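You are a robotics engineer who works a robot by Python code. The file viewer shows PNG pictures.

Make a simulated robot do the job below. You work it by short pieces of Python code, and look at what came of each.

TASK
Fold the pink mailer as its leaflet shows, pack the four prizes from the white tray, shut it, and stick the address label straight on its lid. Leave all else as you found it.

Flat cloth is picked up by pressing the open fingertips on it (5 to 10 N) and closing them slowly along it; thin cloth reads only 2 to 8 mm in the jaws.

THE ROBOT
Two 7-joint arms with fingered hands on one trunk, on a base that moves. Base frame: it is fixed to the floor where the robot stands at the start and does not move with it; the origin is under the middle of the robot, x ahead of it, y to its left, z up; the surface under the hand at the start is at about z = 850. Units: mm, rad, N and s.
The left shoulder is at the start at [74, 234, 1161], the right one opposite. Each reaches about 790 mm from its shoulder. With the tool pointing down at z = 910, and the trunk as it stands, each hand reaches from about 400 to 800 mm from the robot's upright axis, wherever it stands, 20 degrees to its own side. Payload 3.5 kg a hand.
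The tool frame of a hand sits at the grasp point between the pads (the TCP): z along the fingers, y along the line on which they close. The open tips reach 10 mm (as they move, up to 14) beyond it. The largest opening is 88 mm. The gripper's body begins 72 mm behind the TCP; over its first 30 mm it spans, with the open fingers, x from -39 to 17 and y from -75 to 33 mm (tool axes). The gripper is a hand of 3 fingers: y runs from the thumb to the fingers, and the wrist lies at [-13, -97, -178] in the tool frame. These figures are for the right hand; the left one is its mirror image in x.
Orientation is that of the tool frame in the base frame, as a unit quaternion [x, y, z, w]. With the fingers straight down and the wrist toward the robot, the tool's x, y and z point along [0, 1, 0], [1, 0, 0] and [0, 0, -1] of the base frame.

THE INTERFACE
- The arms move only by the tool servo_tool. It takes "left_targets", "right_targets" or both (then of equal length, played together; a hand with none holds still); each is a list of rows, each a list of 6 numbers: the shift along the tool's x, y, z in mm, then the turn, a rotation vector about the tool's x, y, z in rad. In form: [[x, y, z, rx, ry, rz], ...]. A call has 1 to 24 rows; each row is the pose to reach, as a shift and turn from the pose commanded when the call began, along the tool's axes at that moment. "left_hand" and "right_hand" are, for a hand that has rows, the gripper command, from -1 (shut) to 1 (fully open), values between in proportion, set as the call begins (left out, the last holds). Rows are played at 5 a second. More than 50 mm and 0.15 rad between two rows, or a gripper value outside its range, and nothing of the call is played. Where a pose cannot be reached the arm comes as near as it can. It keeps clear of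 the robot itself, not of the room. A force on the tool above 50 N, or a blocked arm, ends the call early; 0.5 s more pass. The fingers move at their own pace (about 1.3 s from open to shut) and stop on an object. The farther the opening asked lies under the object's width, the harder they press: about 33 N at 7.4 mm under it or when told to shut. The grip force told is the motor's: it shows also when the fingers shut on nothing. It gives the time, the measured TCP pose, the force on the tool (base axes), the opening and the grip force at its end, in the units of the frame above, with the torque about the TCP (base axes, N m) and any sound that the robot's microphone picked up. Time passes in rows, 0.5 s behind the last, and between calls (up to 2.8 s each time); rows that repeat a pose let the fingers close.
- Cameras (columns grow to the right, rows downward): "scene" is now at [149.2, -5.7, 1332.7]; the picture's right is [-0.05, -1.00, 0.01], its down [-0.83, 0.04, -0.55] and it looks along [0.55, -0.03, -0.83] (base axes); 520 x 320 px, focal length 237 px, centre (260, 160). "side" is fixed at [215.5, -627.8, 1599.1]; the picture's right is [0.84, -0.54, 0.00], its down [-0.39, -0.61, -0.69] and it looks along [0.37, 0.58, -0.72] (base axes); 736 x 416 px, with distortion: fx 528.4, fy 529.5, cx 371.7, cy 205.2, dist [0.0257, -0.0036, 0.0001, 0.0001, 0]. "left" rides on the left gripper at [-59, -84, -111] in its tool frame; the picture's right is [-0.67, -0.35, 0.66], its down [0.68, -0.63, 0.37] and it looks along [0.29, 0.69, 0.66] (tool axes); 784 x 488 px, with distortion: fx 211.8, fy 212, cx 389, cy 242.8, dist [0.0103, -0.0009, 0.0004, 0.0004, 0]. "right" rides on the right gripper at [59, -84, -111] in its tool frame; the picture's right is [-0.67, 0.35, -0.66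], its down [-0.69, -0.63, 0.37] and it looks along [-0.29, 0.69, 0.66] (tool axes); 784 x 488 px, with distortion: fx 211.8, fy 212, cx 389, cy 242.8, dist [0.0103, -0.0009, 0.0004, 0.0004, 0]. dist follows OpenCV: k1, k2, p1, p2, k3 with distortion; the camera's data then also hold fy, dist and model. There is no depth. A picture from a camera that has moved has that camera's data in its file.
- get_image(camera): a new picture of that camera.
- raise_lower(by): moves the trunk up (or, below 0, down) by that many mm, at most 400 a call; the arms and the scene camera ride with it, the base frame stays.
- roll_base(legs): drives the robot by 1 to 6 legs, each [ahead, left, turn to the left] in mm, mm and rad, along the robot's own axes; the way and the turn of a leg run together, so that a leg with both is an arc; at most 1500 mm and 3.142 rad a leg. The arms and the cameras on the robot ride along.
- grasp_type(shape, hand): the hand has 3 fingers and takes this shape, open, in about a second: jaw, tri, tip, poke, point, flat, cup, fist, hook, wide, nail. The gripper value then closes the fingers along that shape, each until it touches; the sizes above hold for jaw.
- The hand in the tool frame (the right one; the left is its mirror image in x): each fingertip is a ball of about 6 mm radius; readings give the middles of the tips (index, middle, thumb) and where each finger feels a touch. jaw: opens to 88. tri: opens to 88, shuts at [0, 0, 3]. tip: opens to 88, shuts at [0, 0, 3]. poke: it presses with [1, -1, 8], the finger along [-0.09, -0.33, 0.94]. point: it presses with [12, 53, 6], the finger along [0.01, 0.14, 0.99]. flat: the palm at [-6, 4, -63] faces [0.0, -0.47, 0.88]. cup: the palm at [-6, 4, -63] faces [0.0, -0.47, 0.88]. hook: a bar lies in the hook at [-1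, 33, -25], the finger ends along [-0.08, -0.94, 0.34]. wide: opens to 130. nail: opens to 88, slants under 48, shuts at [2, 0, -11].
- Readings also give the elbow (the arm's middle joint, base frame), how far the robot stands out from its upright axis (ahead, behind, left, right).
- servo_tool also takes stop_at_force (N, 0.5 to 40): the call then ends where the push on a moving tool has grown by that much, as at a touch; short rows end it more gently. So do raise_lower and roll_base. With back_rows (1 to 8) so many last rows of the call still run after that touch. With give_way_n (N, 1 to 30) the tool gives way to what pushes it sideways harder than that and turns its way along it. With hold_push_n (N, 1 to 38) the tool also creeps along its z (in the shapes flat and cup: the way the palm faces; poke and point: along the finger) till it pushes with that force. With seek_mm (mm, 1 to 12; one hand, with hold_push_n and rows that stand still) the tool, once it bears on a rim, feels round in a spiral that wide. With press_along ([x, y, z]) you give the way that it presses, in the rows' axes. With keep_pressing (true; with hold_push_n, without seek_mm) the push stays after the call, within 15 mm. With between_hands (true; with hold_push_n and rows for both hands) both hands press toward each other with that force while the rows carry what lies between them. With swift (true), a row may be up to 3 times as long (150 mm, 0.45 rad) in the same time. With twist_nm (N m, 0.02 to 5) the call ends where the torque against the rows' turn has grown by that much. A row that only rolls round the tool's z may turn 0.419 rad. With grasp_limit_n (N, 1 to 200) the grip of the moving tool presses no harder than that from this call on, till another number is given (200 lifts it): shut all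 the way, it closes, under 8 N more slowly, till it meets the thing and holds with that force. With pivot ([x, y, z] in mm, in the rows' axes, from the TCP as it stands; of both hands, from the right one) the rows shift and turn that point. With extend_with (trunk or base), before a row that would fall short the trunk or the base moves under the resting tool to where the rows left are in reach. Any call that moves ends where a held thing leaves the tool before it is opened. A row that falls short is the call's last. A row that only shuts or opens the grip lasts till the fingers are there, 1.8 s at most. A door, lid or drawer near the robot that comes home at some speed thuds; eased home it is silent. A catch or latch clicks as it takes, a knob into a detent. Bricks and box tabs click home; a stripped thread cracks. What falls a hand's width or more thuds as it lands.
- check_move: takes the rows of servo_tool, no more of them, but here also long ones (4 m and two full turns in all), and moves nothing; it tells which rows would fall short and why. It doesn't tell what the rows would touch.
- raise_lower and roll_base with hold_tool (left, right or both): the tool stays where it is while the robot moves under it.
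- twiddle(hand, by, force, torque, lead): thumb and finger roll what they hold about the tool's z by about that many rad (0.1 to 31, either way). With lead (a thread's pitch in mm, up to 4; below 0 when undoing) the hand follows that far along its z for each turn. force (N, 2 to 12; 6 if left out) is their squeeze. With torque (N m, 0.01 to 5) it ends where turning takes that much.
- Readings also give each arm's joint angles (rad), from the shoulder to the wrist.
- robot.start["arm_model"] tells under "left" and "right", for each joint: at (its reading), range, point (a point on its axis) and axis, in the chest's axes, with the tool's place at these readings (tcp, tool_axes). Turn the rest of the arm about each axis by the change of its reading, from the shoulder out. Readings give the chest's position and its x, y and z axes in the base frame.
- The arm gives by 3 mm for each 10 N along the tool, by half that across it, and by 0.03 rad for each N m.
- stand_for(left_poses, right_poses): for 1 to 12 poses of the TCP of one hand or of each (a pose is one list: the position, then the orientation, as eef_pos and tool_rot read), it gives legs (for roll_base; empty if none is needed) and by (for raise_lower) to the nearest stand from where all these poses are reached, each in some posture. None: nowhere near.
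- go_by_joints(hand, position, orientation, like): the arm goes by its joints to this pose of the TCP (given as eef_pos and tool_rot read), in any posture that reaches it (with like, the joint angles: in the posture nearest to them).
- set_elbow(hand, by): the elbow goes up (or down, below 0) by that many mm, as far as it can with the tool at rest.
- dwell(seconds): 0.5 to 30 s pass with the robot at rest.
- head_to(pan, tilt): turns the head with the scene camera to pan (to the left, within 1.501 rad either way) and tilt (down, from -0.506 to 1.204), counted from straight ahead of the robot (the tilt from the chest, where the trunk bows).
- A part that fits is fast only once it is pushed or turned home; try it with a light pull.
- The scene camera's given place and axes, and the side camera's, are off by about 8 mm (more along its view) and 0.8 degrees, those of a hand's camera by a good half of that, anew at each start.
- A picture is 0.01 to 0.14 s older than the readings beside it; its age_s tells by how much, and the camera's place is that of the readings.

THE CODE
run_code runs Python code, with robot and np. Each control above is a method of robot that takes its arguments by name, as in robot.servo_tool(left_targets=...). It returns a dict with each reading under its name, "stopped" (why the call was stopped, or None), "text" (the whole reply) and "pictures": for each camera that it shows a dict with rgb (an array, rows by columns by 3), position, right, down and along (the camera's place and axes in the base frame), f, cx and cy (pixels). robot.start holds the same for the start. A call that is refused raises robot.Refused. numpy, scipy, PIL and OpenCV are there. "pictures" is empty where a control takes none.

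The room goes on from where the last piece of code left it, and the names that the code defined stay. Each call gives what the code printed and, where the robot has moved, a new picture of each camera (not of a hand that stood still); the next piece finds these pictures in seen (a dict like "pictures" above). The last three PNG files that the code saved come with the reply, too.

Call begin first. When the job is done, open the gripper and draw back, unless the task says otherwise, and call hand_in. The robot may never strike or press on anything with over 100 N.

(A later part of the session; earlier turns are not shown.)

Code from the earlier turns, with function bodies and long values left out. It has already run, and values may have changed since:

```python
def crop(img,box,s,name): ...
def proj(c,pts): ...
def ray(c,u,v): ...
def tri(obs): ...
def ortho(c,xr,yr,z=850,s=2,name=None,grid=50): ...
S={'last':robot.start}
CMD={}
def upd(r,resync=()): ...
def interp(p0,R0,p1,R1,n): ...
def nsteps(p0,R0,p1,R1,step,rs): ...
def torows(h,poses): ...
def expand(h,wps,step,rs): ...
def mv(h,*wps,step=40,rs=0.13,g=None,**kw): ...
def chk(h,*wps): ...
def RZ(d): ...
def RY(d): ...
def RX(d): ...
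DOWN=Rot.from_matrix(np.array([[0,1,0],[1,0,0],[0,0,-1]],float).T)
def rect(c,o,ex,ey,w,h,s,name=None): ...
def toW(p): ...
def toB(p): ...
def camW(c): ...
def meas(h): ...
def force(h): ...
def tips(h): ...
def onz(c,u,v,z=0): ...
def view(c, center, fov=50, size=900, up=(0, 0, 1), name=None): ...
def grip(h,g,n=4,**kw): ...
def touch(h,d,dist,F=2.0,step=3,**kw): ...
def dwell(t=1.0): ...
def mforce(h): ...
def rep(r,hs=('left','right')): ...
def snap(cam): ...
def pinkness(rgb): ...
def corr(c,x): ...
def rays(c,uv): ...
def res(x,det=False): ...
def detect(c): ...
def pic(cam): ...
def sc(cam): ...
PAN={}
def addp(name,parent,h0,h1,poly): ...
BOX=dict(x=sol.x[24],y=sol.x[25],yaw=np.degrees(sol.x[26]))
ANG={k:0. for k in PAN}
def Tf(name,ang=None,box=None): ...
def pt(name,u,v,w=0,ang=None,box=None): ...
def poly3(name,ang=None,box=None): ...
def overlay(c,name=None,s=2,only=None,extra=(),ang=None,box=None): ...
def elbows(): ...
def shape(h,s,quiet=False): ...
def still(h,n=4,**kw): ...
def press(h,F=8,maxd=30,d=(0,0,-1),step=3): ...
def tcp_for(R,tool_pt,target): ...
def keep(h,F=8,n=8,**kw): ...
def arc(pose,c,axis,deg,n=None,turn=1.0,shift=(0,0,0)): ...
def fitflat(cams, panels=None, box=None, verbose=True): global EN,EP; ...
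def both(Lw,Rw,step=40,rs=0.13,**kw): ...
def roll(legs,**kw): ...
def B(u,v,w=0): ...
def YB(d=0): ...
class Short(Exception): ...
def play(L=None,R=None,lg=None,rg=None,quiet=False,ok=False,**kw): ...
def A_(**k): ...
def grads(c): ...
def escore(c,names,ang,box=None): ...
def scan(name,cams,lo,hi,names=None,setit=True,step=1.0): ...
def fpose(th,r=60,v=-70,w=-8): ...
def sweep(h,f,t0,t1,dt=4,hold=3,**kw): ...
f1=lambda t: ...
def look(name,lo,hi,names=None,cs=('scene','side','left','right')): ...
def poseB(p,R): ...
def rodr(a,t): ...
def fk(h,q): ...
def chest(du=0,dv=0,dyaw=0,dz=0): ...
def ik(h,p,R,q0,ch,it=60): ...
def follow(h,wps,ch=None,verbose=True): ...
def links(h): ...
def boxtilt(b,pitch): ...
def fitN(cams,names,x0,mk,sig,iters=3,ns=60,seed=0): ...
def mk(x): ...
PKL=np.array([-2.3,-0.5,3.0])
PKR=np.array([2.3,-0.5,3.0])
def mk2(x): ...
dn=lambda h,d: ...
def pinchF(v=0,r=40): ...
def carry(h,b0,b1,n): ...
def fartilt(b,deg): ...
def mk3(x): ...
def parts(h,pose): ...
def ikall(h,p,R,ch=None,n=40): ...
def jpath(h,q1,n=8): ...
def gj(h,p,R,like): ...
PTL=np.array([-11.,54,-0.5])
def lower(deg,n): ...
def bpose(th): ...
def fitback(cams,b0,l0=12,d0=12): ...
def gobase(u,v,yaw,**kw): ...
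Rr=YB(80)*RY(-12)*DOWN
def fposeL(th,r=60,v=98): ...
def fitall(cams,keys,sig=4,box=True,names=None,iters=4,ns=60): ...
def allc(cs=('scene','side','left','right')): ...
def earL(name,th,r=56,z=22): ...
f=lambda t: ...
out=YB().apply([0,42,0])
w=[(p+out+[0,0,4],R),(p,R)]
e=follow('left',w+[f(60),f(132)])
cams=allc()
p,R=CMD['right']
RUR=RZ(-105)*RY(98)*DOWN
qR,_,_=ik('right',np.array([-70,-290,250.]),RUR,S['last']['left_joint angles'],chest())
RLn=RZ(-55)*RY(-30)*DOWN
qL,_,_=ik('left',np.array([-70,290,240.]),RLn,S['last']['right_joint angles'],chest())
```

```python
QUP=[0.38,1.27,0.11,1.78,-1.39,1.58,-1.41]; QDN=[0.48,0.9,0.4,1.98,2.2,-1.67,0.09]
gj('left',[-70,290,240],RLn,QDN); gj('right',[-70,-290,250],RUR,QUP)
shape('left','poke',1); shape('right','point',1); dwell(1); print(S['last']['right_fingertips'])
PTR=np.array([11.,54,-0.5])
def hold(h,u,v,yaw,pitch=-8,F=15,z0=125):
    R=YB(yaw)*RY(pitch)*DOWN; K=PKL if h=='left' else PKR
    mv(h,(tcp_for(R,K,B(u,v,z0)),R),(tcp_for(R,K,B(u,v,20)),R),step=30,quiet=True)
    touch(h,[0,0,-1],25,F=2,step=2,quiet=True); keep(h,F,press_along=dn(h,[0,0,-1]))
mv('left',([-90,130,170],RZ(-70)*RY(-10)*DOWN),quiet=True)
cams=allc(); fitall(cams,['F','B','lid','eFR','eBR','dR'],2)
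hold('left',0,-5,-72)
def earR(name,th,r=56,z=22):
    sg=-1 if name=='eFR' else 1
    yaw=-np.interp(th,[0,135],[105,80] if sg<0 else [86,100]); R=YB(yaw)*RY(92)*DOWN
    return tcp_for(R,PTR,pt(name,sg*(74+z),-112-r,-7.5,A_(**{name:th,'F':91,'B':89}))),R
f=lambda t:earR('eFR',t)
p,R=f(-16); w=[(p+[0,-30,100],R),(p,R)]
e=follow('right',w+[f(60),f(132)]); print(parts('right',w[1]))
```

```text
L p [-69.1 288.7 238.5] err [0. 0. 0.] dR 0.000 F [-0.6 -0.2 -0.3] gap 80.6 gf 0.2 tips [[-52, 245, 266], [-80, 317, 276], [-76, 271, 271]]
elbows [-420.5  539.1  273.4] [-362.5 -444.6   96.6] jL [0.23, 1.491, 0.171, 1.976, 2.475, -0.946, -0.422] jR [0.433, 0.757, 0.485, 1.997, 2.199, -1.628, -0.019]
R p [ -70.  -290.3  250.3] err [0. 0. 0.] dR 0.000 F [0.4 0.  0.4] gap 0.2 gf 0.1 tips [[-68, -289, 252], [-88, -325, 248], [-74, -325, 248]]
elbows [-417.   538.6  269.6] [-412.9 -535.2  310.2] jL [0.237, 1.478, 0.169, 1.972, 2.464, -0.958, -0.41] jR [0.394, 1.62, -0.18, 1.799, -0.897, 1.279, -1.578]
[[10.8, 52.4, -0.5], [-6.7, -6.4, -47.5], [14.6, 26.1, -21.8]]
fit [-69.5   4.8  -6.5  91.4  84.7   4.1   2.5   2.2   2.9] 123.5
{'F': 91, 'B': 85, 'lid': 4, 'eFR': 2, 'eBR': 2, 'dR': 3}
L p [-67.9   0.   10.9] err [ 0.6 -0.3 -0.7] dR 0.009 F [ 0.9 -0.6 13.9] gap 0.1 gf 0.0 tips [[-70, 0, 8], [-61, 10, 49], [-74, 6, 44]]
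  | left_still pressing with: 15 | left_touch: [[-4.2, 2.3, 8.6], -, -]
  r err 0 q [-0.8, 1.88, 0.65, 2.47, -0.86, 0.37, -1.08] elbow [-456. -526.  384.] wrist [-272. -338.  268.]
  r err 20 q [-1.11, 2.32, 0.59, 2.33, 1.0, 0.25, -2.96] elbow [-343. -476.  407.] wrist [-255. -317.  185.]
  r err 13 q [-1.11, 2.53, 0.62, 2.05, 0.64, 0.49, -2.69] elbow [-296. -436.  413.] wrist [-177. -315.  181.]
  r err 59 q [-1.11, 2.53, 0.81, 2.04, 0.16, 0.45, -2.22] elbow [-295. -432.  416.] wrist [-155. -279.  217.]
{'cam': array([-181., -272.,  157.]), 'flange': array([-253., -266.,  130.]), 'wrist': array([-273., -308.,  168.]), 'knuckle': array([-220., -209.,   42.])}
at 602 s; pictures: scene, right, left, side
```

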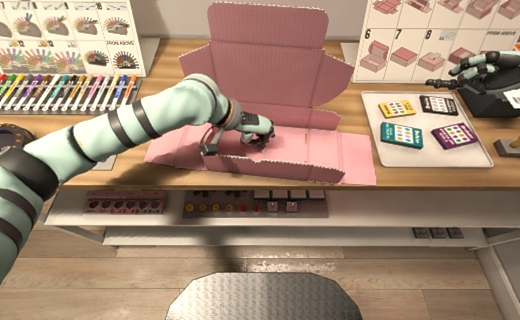

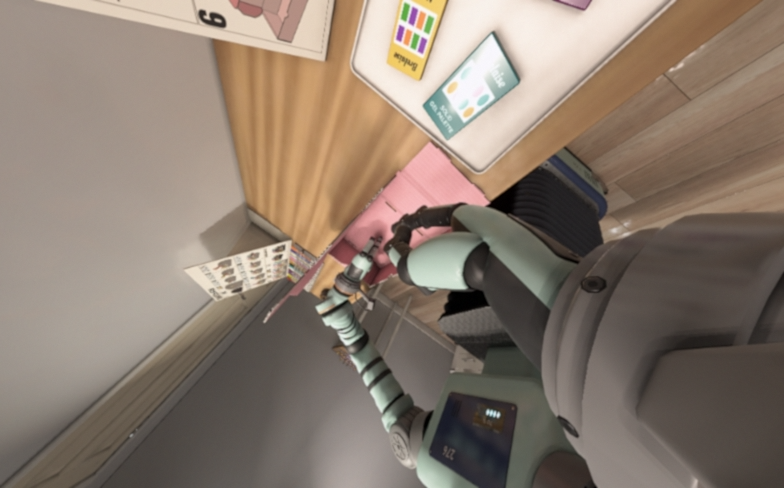

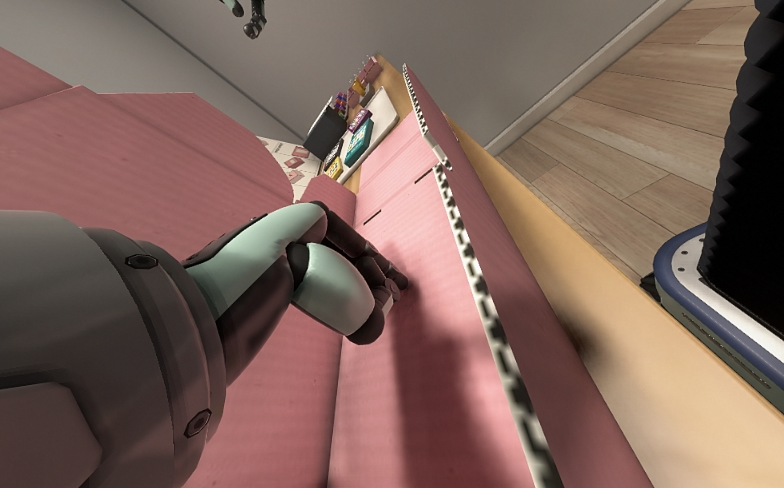

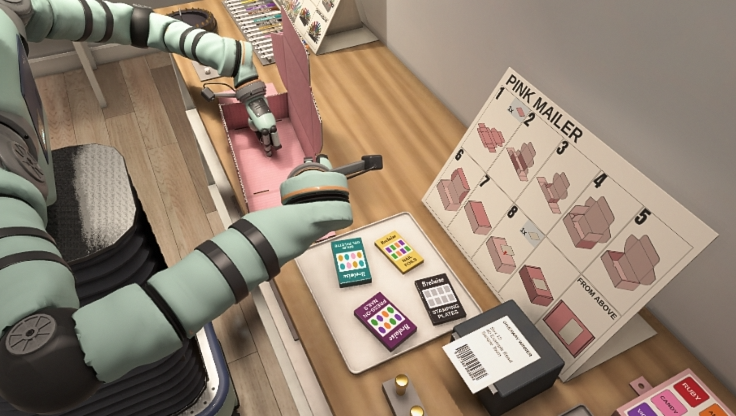

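```python
def earR(name,th,r=56,z=22):
    sg=-1 if name=='eFR' else 1
    yaw=-np.interp(th,[0,135],[80,78] if sg<0 else [86,100]); R=YB(yaw)*RY(92)*DOWN
    return tcp_for(R,PTR,pt(name,sg*(74+z),-112-r,-7.5,A_(**{name:th,'F':91,'B':88}))),R
PTR=np.array([11.,53,-0.5])
p,R=f(-16); w=[(p+[0,-40,90],R),(p,R)]
e=follow('right',w+[f(60),f(132)]); assert max(e)<2
mv('right',*w,step=25)
sweep('right',f,-16,60,dt=5); cams=allc(); scan('eFR',cams,30,90)
sweep('right',f,60,130,dt=5,hold=5); cams=allc(); scan('eFR',cams,100,150)
sweep('right',f,130,70,dt=6); cams=allc(); scan('eFR',cams,70,125)
f=lambda t:earR('eBR',t)
p,R=f(-16); out=YB().apply([0,-40,0])
w=[(tcp_for(R,PTR,B(-10,-210,34)),R),(p+out+[0,0,10],R),(p,R)]
e=follow('right',w+[f(60),f(132)]); print(parts('right',w[1])); assert max(e)<2
mv('right',*w,step=25)
sweep('right',f,-16,60,dt=5); cams=allc(); scan('eBR',cams,30,90)
sweep('right',f,60,130,dt=5,hold=5); cams=allc(); scan('eBR',cams,100,150)
sweep('right',f,130,70,dt=6); cams=allc(); scan('eBR',cams,70,125); fitall(cams,['F','B','lid','eFR','eBR','eFL','eBL'],2)
overlay(cams[0],'a.png',s=3)
```

```text
r err 0 q [0.28, 1.6, -0.29, 2.23, -1.03, 1.11, -1.58] elbow [-426. -538.  299.] wrist [-196. -370.  257.]
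  r err 0 q [0.39, 1.36, -0.61, 2.19, -1.33, 0.98, -1.46] elbow [-401. -524.  225.] wrist [-196. -331.  167.]
  r err 0 q [0.62, 1.2, -0.7, 1.94, -1.37, 1.14, -1.52] elbow [-348. -498.  200.] wrist [-124. -321.  166.]
  r err 0 q [0.75, 1.04, -0.8, 1.94, -1.51, 1.08, -1.32] elbow [-307. -465.  180.] wrist [-112. -256.  166.]
R p [-195.  -147.5   76.1] err [-0.4  1.5 -0.3] dR 0.004 F [-0.1 -0.4  0.1] gap 80.3 gf 0.2 tips [[-184, -146, 24], [-199, -195, 81], [-179, -167, 49]]
  | left_still pressing with: 15 | left_touch: [[-4.3, 4.6, 8.8], -, -]
R p [-124.8 -140.6   75.7] err [ 0.8 -1.   0.5] dR 0.001 F [-0.5 -0.7  0. ] gap 0.0 gf 0.1 tips [[-112, -138, 23], [-128, -189, 80], [-109, -160, 49]]
  | left_still pressing with: 15 | left_touch: [[-3.9, 6.1, 9.0], -, -] | right_touch: [[15.3, 57.3, 3.4], -, -]
eFR [(63.0, 147.7), (61.0, 146.5), (43.0, 94.6)]
R p [-116.6  -76.    77.3] err [-1.3 -0.2  2.2] dR 0.004 F [ 0.4 -1.   0.1] gap 0.0 gf 0.1 tips [[-106, -73, 25], [-119, -124, 82], [-100, -96, 51]]
  | left_still pressing with: 15 | left_touch: [[-4.7, 6.1, 9.1], -, -] | right_touch: [[8.9, 55.2, 5.2], -, -]
eFR [(132.0, 128.3), (120.0, 85.4), (110.0, 71.0)]
R p [-121.1 -130.6   72.7] err [-1.7  1.5 -2.4] dR 0.010 F [ 0.2 -0.2  0.1] gap 80.3 gf 0.1 tips [[-110, -128, 19], [-124, -179, 77], [-105, -150, 46]]
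  | left_still pressing with: 15 | left_touch: [[-4.0, 6.7, 9.1], -, -]
eFR [(95.0, 144.5), (72.0, 82.1), (75.0, 81.5)]
  r err 0 q [0.47, 1.32, -0.55, 1.9, -1.25, 1.15, -1.61] elbow [-385. -518.  224.] wrist [-135. -384.  178.]
  r err 0 q [0.82, 1.09, -0.71, 1.42, -1.34, 1.4, -1.77] elbow [-302. -471.  205.] wrist [ -27. -390.  176.]
  r err 0 q [0.84, 1.02, -0.74, 1.45, -1.39, 1.32, -1.68] elbow [-289. -455.  193.] wrist [ -23. -350.  166.]
  r err 0 q [0.64, 1.14, -0.67, 1.87, -1.45, 1.01, -1.28] elbow [-340. -488.  192.] wrist [-107. -321.  168.]
  r err 0 q [0.74, 1.04, -0.8, 1.99, -1.78, 0.8, -0.75] elbow [-311. -465.  179.] wrist [-124. -247.  168.]
{'cam': array([  47., -326.,  165.]), 'flange': array([ -23., -344.,  138.]), 'wrist': array([ -28., -390.,  176.]), 'knuckle': array([ -10., -279.,   50.])}
R p [  -1.5 -169.4   75.5] err [0.8 0.4 0.3] dR 0.002 F [ 0.7  0.2 -1.1] gap 80.3 gf 0.0 tips [[10, -168, 22], [-10, -217, 80], [12, -191, 49]]
  | left_still pressing with: 15 | left_touch: [[-3.8, 6.6, 9.0], -, -]
R p [ -67.4 -145.8   76.1] err [-0.1 -1.9 -1.4] dR 0.005 F [ 0.3 -0.8  0. ] gap 0.0 gf 0.1 tips [[-56, -145, 25], [-81, -192, 81], [-56, -169, 49]]
  | left_still pressing with: 15 | left_touch: [[-3.9, 6.8, 9.3], -, -] | right_touch: [[7.8, 55.7, 5.1], -, -]
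eBR [(59.0, 116.0), (62.0, 112.0), (77.0, 73.0)]
R p [-63.2 -78.4  79.2] err [-0.4 -0.6  1.6] dR 0.004 F [-0.5 -0.7  0. ] gap 0.0 gf 0.1 tips [[-52, -80, 27], [-83, -122, 84], [-55, -102, 52]]
  | left_still pressing with: 15 | left_touch: [[-4.5, 5.5, 9.6], -, -] | right_touch: [[16.2, 58.2, 4.5], -, -]
eBR [(132.0, 126.9), (140.0, 86.7), (100.0, 83.0)]
R p [ -71.9 -134.5   77.1] err [-0.2  0.3 -0.6] dR 0.005 F [ 0.1  0.1 -0.2] gap 80.5 gf 0.0 tips [[-60, -136, 24], [-87, -180, 82], [-61, -158, 50]]
  | left_still pressing with: 15 | left_touch: [[-4.0, 6.3, 9.0], -, -]
eBR [(95.0, 112.8), (91.0, 100.1), (102.0, 96.4)]
fit [-70.9   4.7  -6.3  87.   82.5   5.2  90.1 103.1  88.9  82.9] 85.0
{'F': 87, 'B': 82, 'lid': 5, 'eFR': 90, 'eBR': 103, 'eFL': 89, 'eBL': 83}
at 632 s; pictures: scene, right, side, a.png
```

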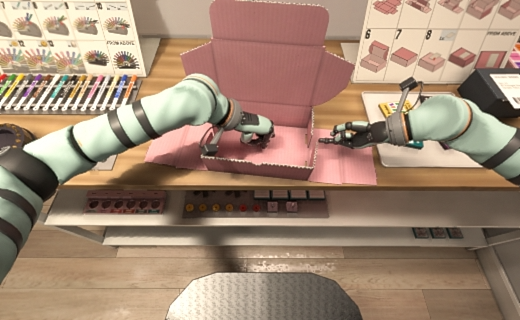

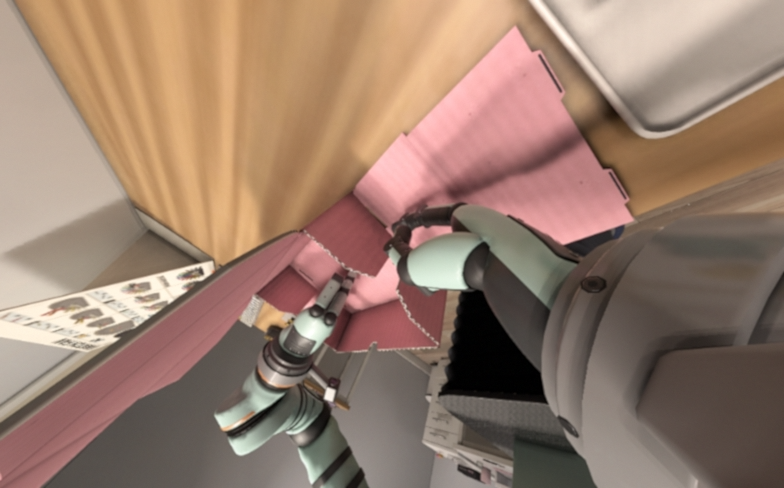

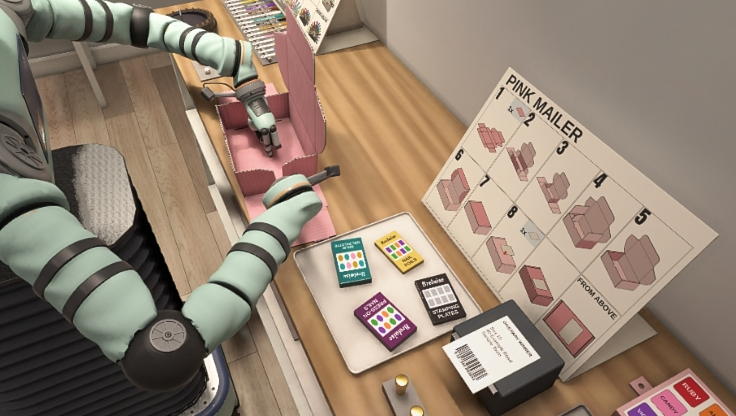

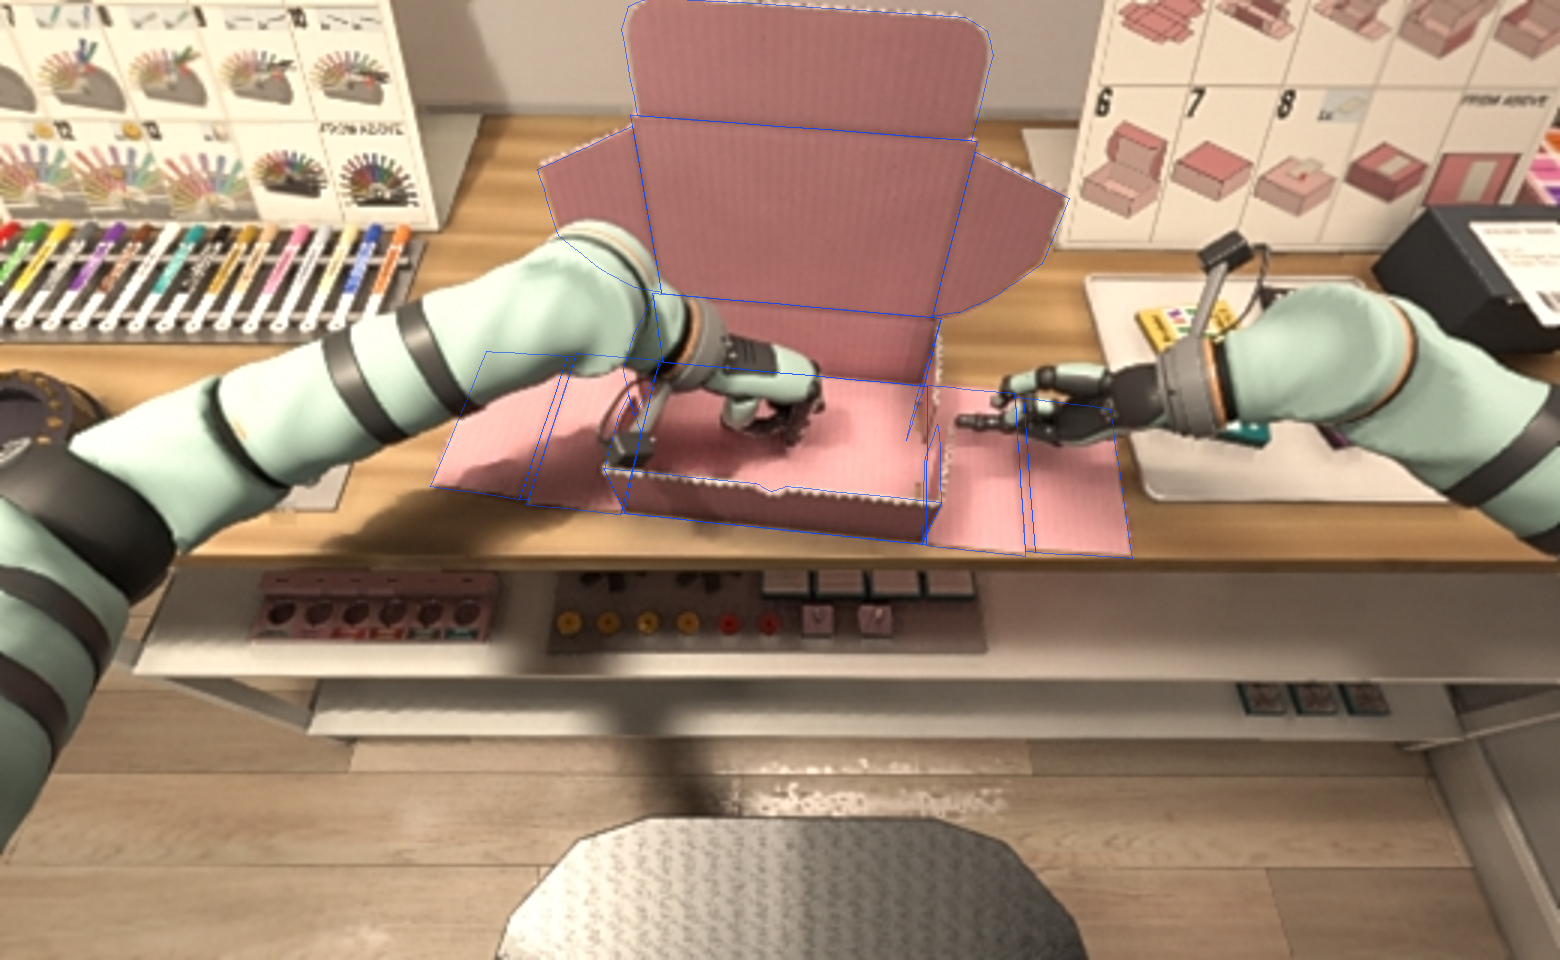

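```python
ANG.update(eBR=92,eFR=92,eBL=90,eFL=90,F=89,B=83)
p,R=CMD['right']; mv('right',(p+[0,-60,60],R),quiet=True)
Rl=YB(-85)*RY(-5)*DOWN
mv('left',(tcp_for(Rl,PKL,B(0,-5,15)),Rl),step=5,quiet=True)
mv('left',(tcp_for(Rl,PKL,B(-50,-5,14)),Rl),step=8,quiet=True)
mv('left',(tcp_for(Rl,PKL,B(-90,-5,14)),Rl),step=4)
mv('left',(tcp_for(Rl,PKL,B(-35,-5,18)),Rl),step=8,quiet=True)
BOX['x']-=29
cams=allc(); 
def fitbox(cams,names=('iL','iR','sL','sR','floor'),sg=(5,4,2),**k): return fitall(cams,[],names=list(names),box=sg,sig=[],**k)
BOX.update(fitflat(cams,panels=[4,5,6,7])); fitbox(cams,sg=(2,2,1))
print(B(-75,-175),B(-75,175))
overlay(cams[0],'a.png',s=3)
```

```text
L p [-158.1    9.8   14.3] err [ 0.4  0.4 -2.7] dR 0.002 F [0.8 0.3 0.2] gap 0.1 gf 0.0 tips [[-160, 8, 11], [-150, 16, 53], [-163, 15, 48]]
{'x': -94.9, 'y': 11.1, 'yaw': -4.4} 86 0.51
fit [-96.4  13.4  -4.3] 80.0
{}
[-184.3 -155.5    0. ] [-158.1  193.5    0. ]
at 640 s; pictures: scene, right, left, side, a.png
```

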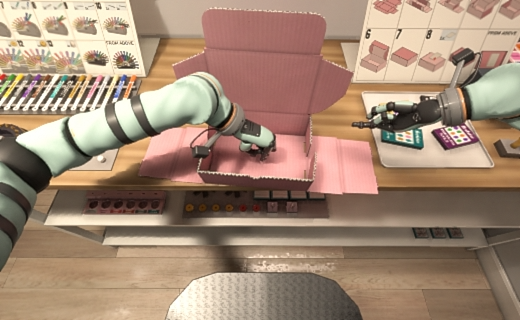

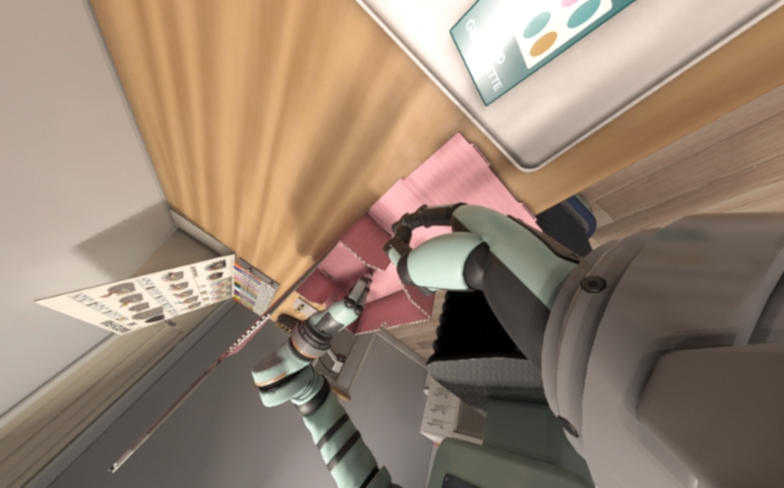

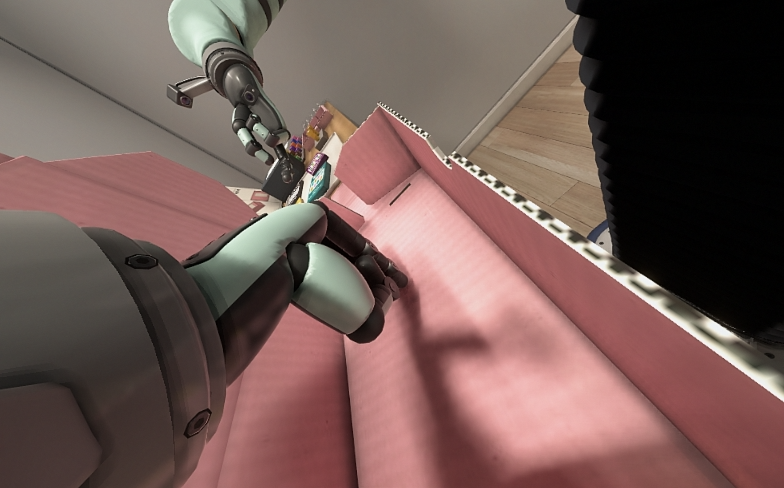

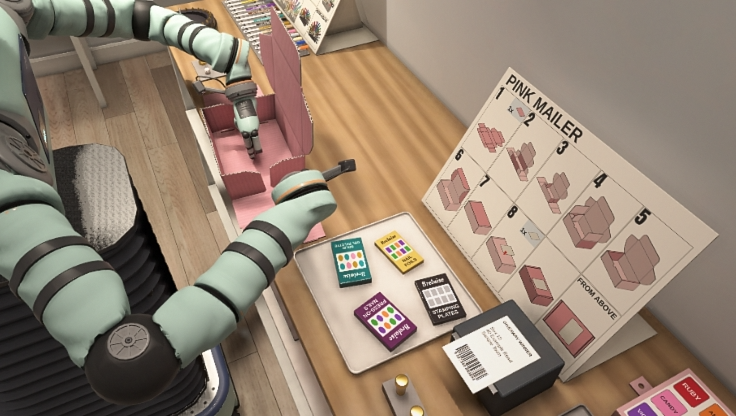

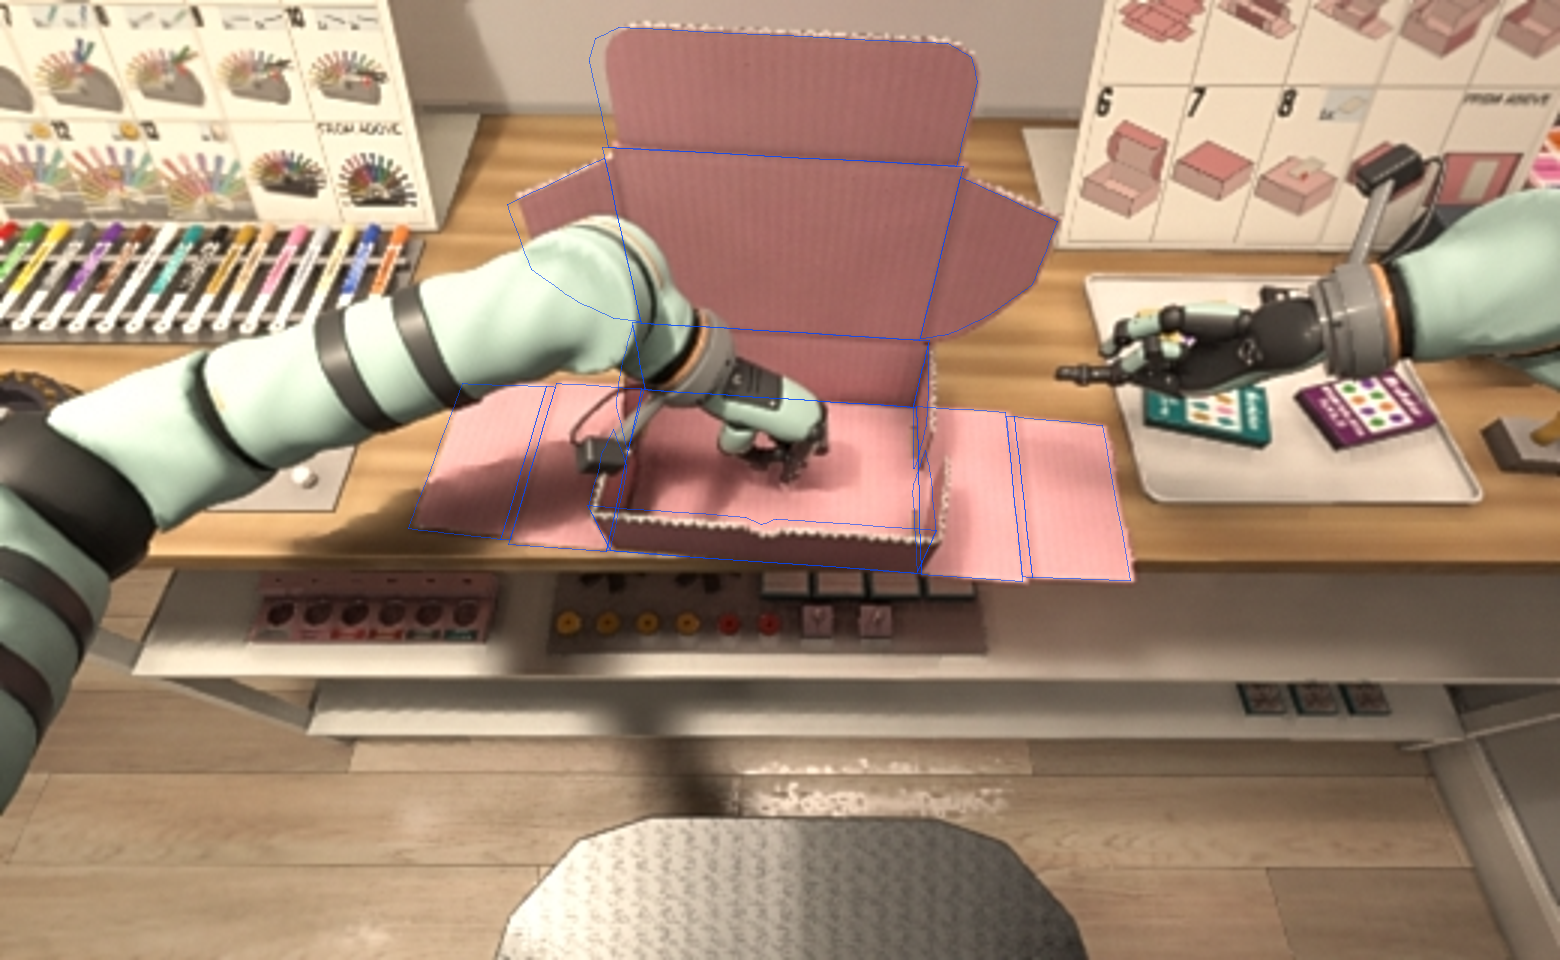

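```python
BOX.update(x=-95.5,y=12,yaw=-4.3)
Rl=YB(-85)*RY(-5)*DOWN
mv('left',(tcp_for(Rl,PKL,B(-55,5,14)),Rl),step=8,quiet=True)
mv('left',(tcp_for(Rl,PKL,B(-86,5,14)),Rl),step=4,quiet=True)
mv('left',(tcp_for(Rl,PKL,B(-25,5,24)),Rl),step=8,quiet=True)
BOX['x']-=22; BOX['yaw']=-3
gobase(-625,0,0,hold_tool='both')
cams=allc(); BOX.update(fitflat(cams,panels=[4,5,6,7])); fitall(cams,['F','B','lid','eFR','eBR','eFL','eBL'],3,box=(1,1,.5),ns=80)
print(B(-75,-175),B(-75,175))
overlay(cams[0],'a.png',s=3)
def sideR(th,r=60):
    yaw=np.interp(th,[0,20,70],[-150,-145,-105]); u=np.interp(th,[0,25,70],[-66,-64,-35]); R=YB(yaw)*RY(92)*DOWN
    return tcp_for(R,PTR,pt('sR',u,-115-r,-7.5,A_(sR=th))),R
p,R=sideR(-6); back=-R.apply([0,0,30])
w=[(p+back+[0,-40,120],R),(p+back,R),(p,R)]
e=follow('right',w+[sideR(30),sideR(90)]); print(parts('right',w[1]))
```

```text
base [-623.2   -0.4] -0.2 None
{'x': -115.2, 'y': 15.0, 'yaw': -3.0} 109 0.72
fit [-116.1   15.8   -2.9   84.6   82.6    5.2   81.7   91.    88.8   76.5] 94.9
{'F': 85, 'B': 83, 'lid': 5, 'eFR': 82, 'eBR': 91, 'eFL': 89, 'eBL': 77}
[-199.8 -155.2    0. ] [-182.2  194.3    0. ]
  r err 35 q [-1.11, 2.11, 0.98, 2.47, -2.82, 0.59, 1.28] elbow [-485. -504.  406.] wrist [-352. -291.  267.]
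  r err 79 q [-1.11, 2.53, 0.87, 2.38, -2.82, 0.69, 1.5] elbow [-386. -433.  417.] wrist [-334. -230.  221.]
  r err 77 q [-1.11, 2.53, 0.88, 2.32, -2.82, 0.63, 1.52] elbow [-386. -433.  417.] wrist [-316. -233.  223.]
  r err 51 q [-1.11, 2.46, 0.89, 2.3, -2.82, 0.42, 1.39] elbow [-399. -446.  417.] wrist [-308. -249.  229.]
  r err 19 q [-1.11, 2.53, 0.83, 2.03, -2.36, -0.28, 0.91] elbow [-386. -434.  416.] wrist [-245. -278.  221.]
{'cam': array([-298., -263.,  119.]), 'flange': array([-348., -212.,   92.]), 'wrist': array([-391., -230.,  130.]), 'knuckle': array([-286., -191.,    4.])}
at 649 s; pictures: scene, left, side, a.png
```

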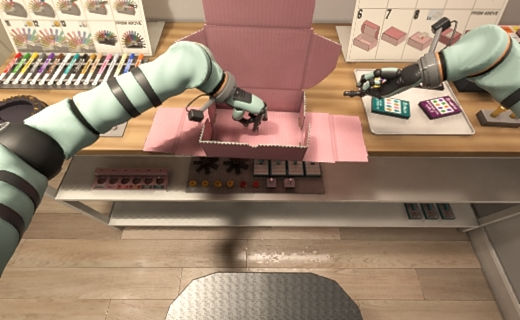

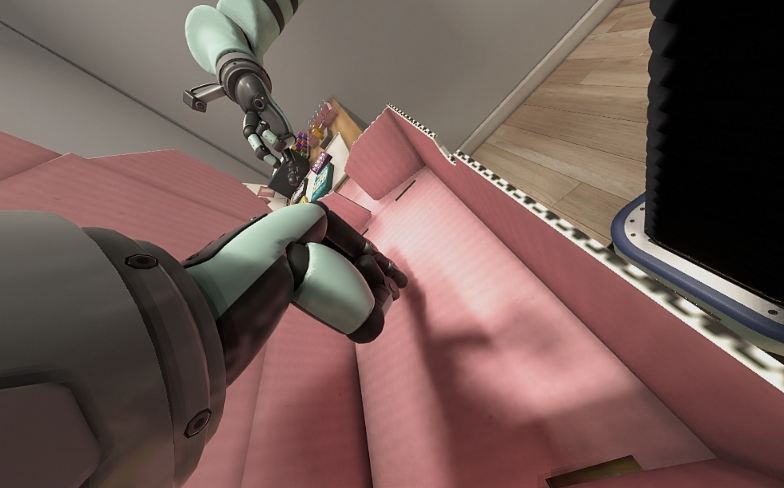

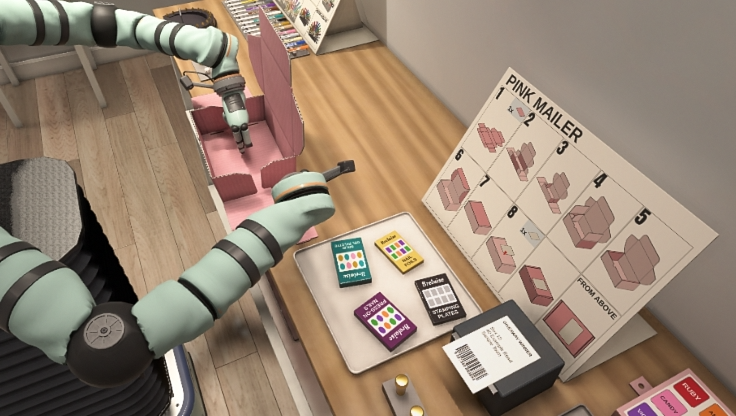

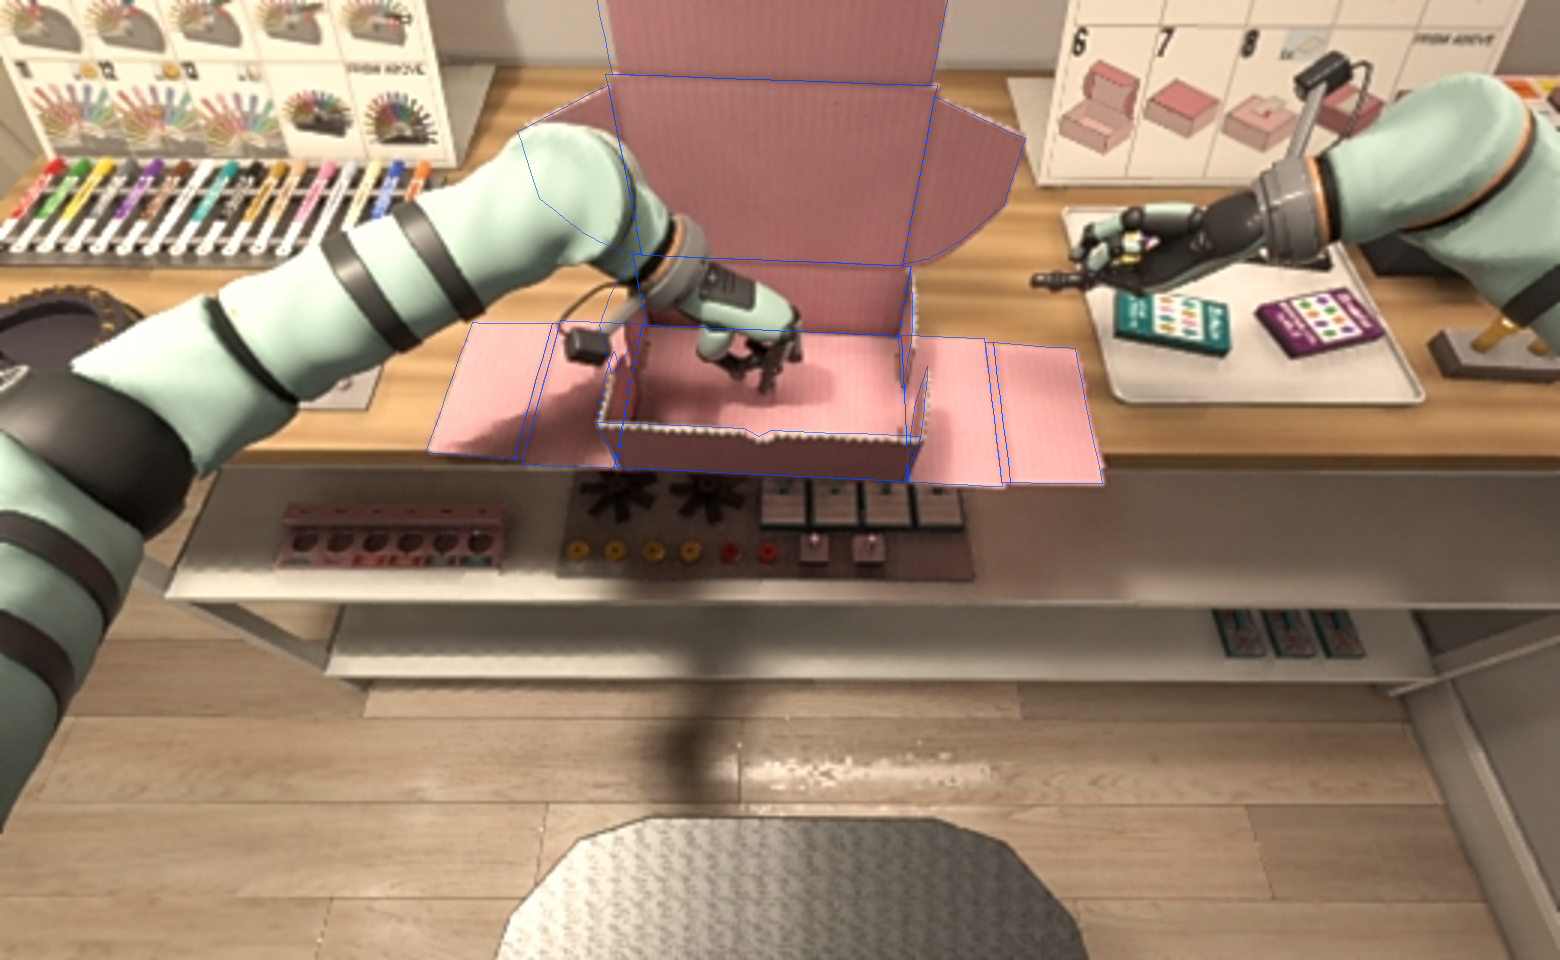

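```python
import inspect
names=['meas','tips','mv','both','play','arc','sweep','grip','still','touch','press','keep','dn','hold','shape','gobase','gj','jpath','follow','ikall','ik','chest','chk','parts','elbows','carry','pinchF','sideR','tcp_for','B','YB','pt','Tf','overlay','scan','fitall','fitbox','view','ortho','allc','pic','roll','expand','interp','poseB']
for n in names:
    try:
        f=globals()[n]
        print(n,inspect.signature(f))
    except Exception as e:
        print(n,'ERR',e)
print(BOX,ANG)
print(PAN)
print(meas('left'),meas('right'))
cs=allc()
```

```text
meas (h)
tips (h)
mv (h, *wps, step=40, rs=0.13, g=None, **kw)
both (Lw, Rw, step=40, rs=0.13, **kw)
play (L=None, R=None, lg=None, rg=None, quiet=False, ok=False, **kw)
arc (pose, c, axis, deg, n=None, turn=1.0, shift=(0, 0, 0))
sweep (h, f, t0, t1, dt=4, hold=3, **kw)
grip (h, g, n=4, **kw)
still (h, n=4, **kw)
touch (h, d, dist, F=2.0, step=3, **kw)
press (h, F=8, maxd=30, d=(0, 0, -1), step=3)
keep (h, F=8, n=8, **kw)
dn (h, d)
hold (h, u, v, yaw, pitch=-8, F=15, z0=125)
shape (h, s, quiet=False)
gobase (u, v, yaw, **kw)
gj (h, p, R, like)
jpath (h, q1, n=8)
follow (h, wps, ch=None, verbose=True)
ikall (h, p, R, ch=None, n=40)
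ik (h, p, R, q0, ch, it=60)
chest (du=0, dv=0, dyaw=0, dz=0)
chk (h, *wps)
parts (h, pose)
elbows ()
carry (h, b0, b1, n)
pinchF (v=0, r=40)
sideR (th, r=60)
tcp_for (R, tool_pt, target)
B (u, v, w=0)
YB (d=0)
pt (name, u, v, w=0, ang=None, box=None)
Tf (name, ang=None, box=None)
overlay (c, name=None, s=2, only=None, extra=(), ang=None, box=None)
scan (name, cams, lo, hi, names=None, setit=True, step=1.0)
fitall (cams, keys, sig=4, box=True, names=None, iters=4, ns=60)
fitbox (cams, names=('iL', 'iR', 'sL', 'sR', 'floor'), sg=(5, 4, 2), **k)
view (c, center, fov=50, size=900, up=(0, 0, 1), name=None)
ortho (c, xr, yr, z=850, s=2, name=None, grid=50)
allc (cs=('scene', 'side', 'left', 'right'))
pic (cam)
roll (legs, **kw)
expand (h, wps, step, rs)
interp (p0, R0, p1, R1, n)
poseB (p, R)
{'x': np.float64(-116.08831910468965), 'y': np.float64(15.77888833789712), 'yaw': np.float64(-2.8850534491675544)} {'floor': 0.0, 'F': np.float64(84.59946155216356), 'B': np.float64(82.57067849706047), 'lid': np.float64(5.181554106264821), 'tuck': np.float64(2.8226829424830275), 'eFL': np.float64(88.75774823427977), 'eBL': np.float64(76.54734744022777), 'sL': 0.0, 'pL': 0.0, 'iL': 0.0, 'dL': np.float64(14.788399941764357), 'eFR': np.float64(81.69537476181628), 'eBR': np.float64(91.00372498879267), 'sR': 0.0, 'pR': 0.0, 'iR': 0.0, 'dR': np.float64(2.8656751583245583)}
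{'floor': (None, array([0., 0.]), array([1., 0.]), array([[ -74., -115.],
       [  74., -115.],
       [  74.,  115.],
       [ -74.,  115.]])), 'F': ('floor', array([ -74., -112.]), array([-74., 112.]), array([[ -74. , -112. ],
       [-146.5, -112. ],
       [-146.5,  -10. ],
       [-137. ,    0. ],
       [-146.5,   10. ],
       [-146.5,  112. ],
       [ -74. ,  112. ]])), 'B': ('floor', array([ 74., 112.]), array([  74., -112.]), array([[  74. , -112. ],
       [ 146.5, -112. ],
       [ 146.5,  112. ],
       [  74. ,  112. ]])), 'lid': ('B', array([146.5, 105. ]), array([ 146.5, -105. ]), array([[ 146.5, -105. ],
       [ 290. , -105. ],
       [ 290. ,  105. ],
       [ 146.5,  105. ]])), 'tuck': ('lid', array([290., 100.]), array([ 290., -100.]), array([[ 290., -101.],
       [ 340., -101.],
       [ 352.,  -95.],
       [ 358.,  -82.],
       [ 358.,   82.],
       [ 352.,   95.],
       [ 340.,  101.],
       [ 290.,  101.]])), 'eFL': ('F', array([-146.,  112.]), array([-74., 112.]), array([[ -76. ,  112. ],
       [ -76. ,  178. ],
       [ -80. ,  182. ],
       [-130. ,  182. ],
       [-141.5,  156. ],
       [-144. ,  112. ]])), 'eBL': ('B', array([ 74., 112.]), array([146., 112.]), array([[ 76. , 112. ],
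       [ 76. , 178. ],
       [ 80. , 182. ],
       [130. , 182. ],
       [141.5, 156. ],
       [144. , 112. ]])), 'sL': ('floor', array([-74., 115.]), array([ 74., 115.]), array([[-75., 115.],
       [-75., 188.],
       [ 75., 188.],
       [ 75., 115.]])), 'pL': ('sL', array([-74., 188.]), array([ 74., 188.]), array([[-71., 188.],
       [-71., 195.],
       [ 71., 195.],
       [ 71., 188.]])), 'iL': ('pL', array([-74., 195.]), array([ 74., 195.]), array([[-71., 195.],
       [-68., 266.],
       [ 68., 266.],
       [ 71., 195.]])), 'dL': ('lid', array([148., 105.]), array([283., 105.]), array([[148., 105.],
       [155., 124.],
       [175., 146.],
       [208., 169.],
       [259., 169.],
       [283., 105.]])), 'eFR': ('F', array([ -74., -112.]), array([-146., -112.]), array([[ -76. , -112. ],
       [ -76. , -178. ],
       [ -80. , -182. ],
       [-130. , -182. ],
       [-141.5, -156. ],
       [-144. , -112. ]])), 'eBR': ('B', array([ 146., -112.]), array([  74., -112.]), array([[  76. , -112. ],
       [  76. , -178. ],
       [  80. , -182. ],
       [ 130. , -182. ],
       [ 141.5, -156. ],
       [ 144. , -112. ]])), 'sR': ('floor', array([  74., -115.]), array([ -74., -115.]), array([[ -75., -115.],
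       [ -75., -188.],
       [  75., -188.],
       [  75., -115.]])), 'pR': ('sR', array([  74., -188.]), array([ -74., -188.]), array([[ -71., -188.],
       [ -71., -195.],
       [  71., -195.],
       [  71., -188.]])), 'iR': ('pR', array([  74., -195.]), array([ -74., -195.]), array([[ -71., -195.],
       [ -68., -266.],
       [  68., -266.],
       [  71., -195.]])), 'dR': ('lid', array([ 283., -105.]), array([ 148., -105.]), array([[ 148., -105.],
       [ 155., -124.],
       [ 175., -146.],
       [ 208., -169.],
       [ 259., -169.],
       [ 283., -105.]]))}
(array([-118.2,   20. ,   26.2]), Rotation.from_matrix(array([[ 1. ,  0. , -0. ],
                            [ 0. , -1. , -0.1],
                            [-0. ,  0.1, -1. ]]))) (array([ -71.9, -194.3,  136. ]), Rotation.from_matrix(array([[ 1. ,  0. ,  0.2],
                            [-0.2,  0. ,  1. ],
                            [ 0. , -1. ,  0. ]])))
at 649 s; pictures: none, as the robot has not moved
```

```python
print(type(cs))
for i,n in enumerate(['scene','side']):
    overlay(cs[i],name=f'o_{n}.png',s=2)
from PIL import Image
Image.fromarray(cs[3]['rgb']).save('r.png')
import dis
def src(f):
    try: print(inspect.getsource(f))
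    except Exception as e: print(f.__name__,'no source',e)
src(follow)
```

```text
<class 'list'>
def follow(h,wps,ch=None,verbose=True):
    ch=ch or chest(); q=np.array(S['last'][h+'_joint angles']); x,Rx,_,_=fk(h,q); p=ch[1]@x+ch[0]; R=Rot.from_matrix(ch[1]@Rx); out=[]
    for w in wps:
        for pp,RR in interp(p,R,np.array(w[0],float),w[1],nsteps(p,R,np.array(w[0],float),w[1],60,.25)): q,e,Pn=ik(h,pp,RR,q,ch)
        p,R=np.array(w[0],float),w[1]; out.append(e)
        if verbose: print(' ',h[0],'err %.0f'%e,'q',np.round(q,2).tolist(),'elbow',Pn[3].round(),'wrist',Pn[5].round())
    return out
at 649 s; pictures: o_scene.png, o_side.png, r.png
```

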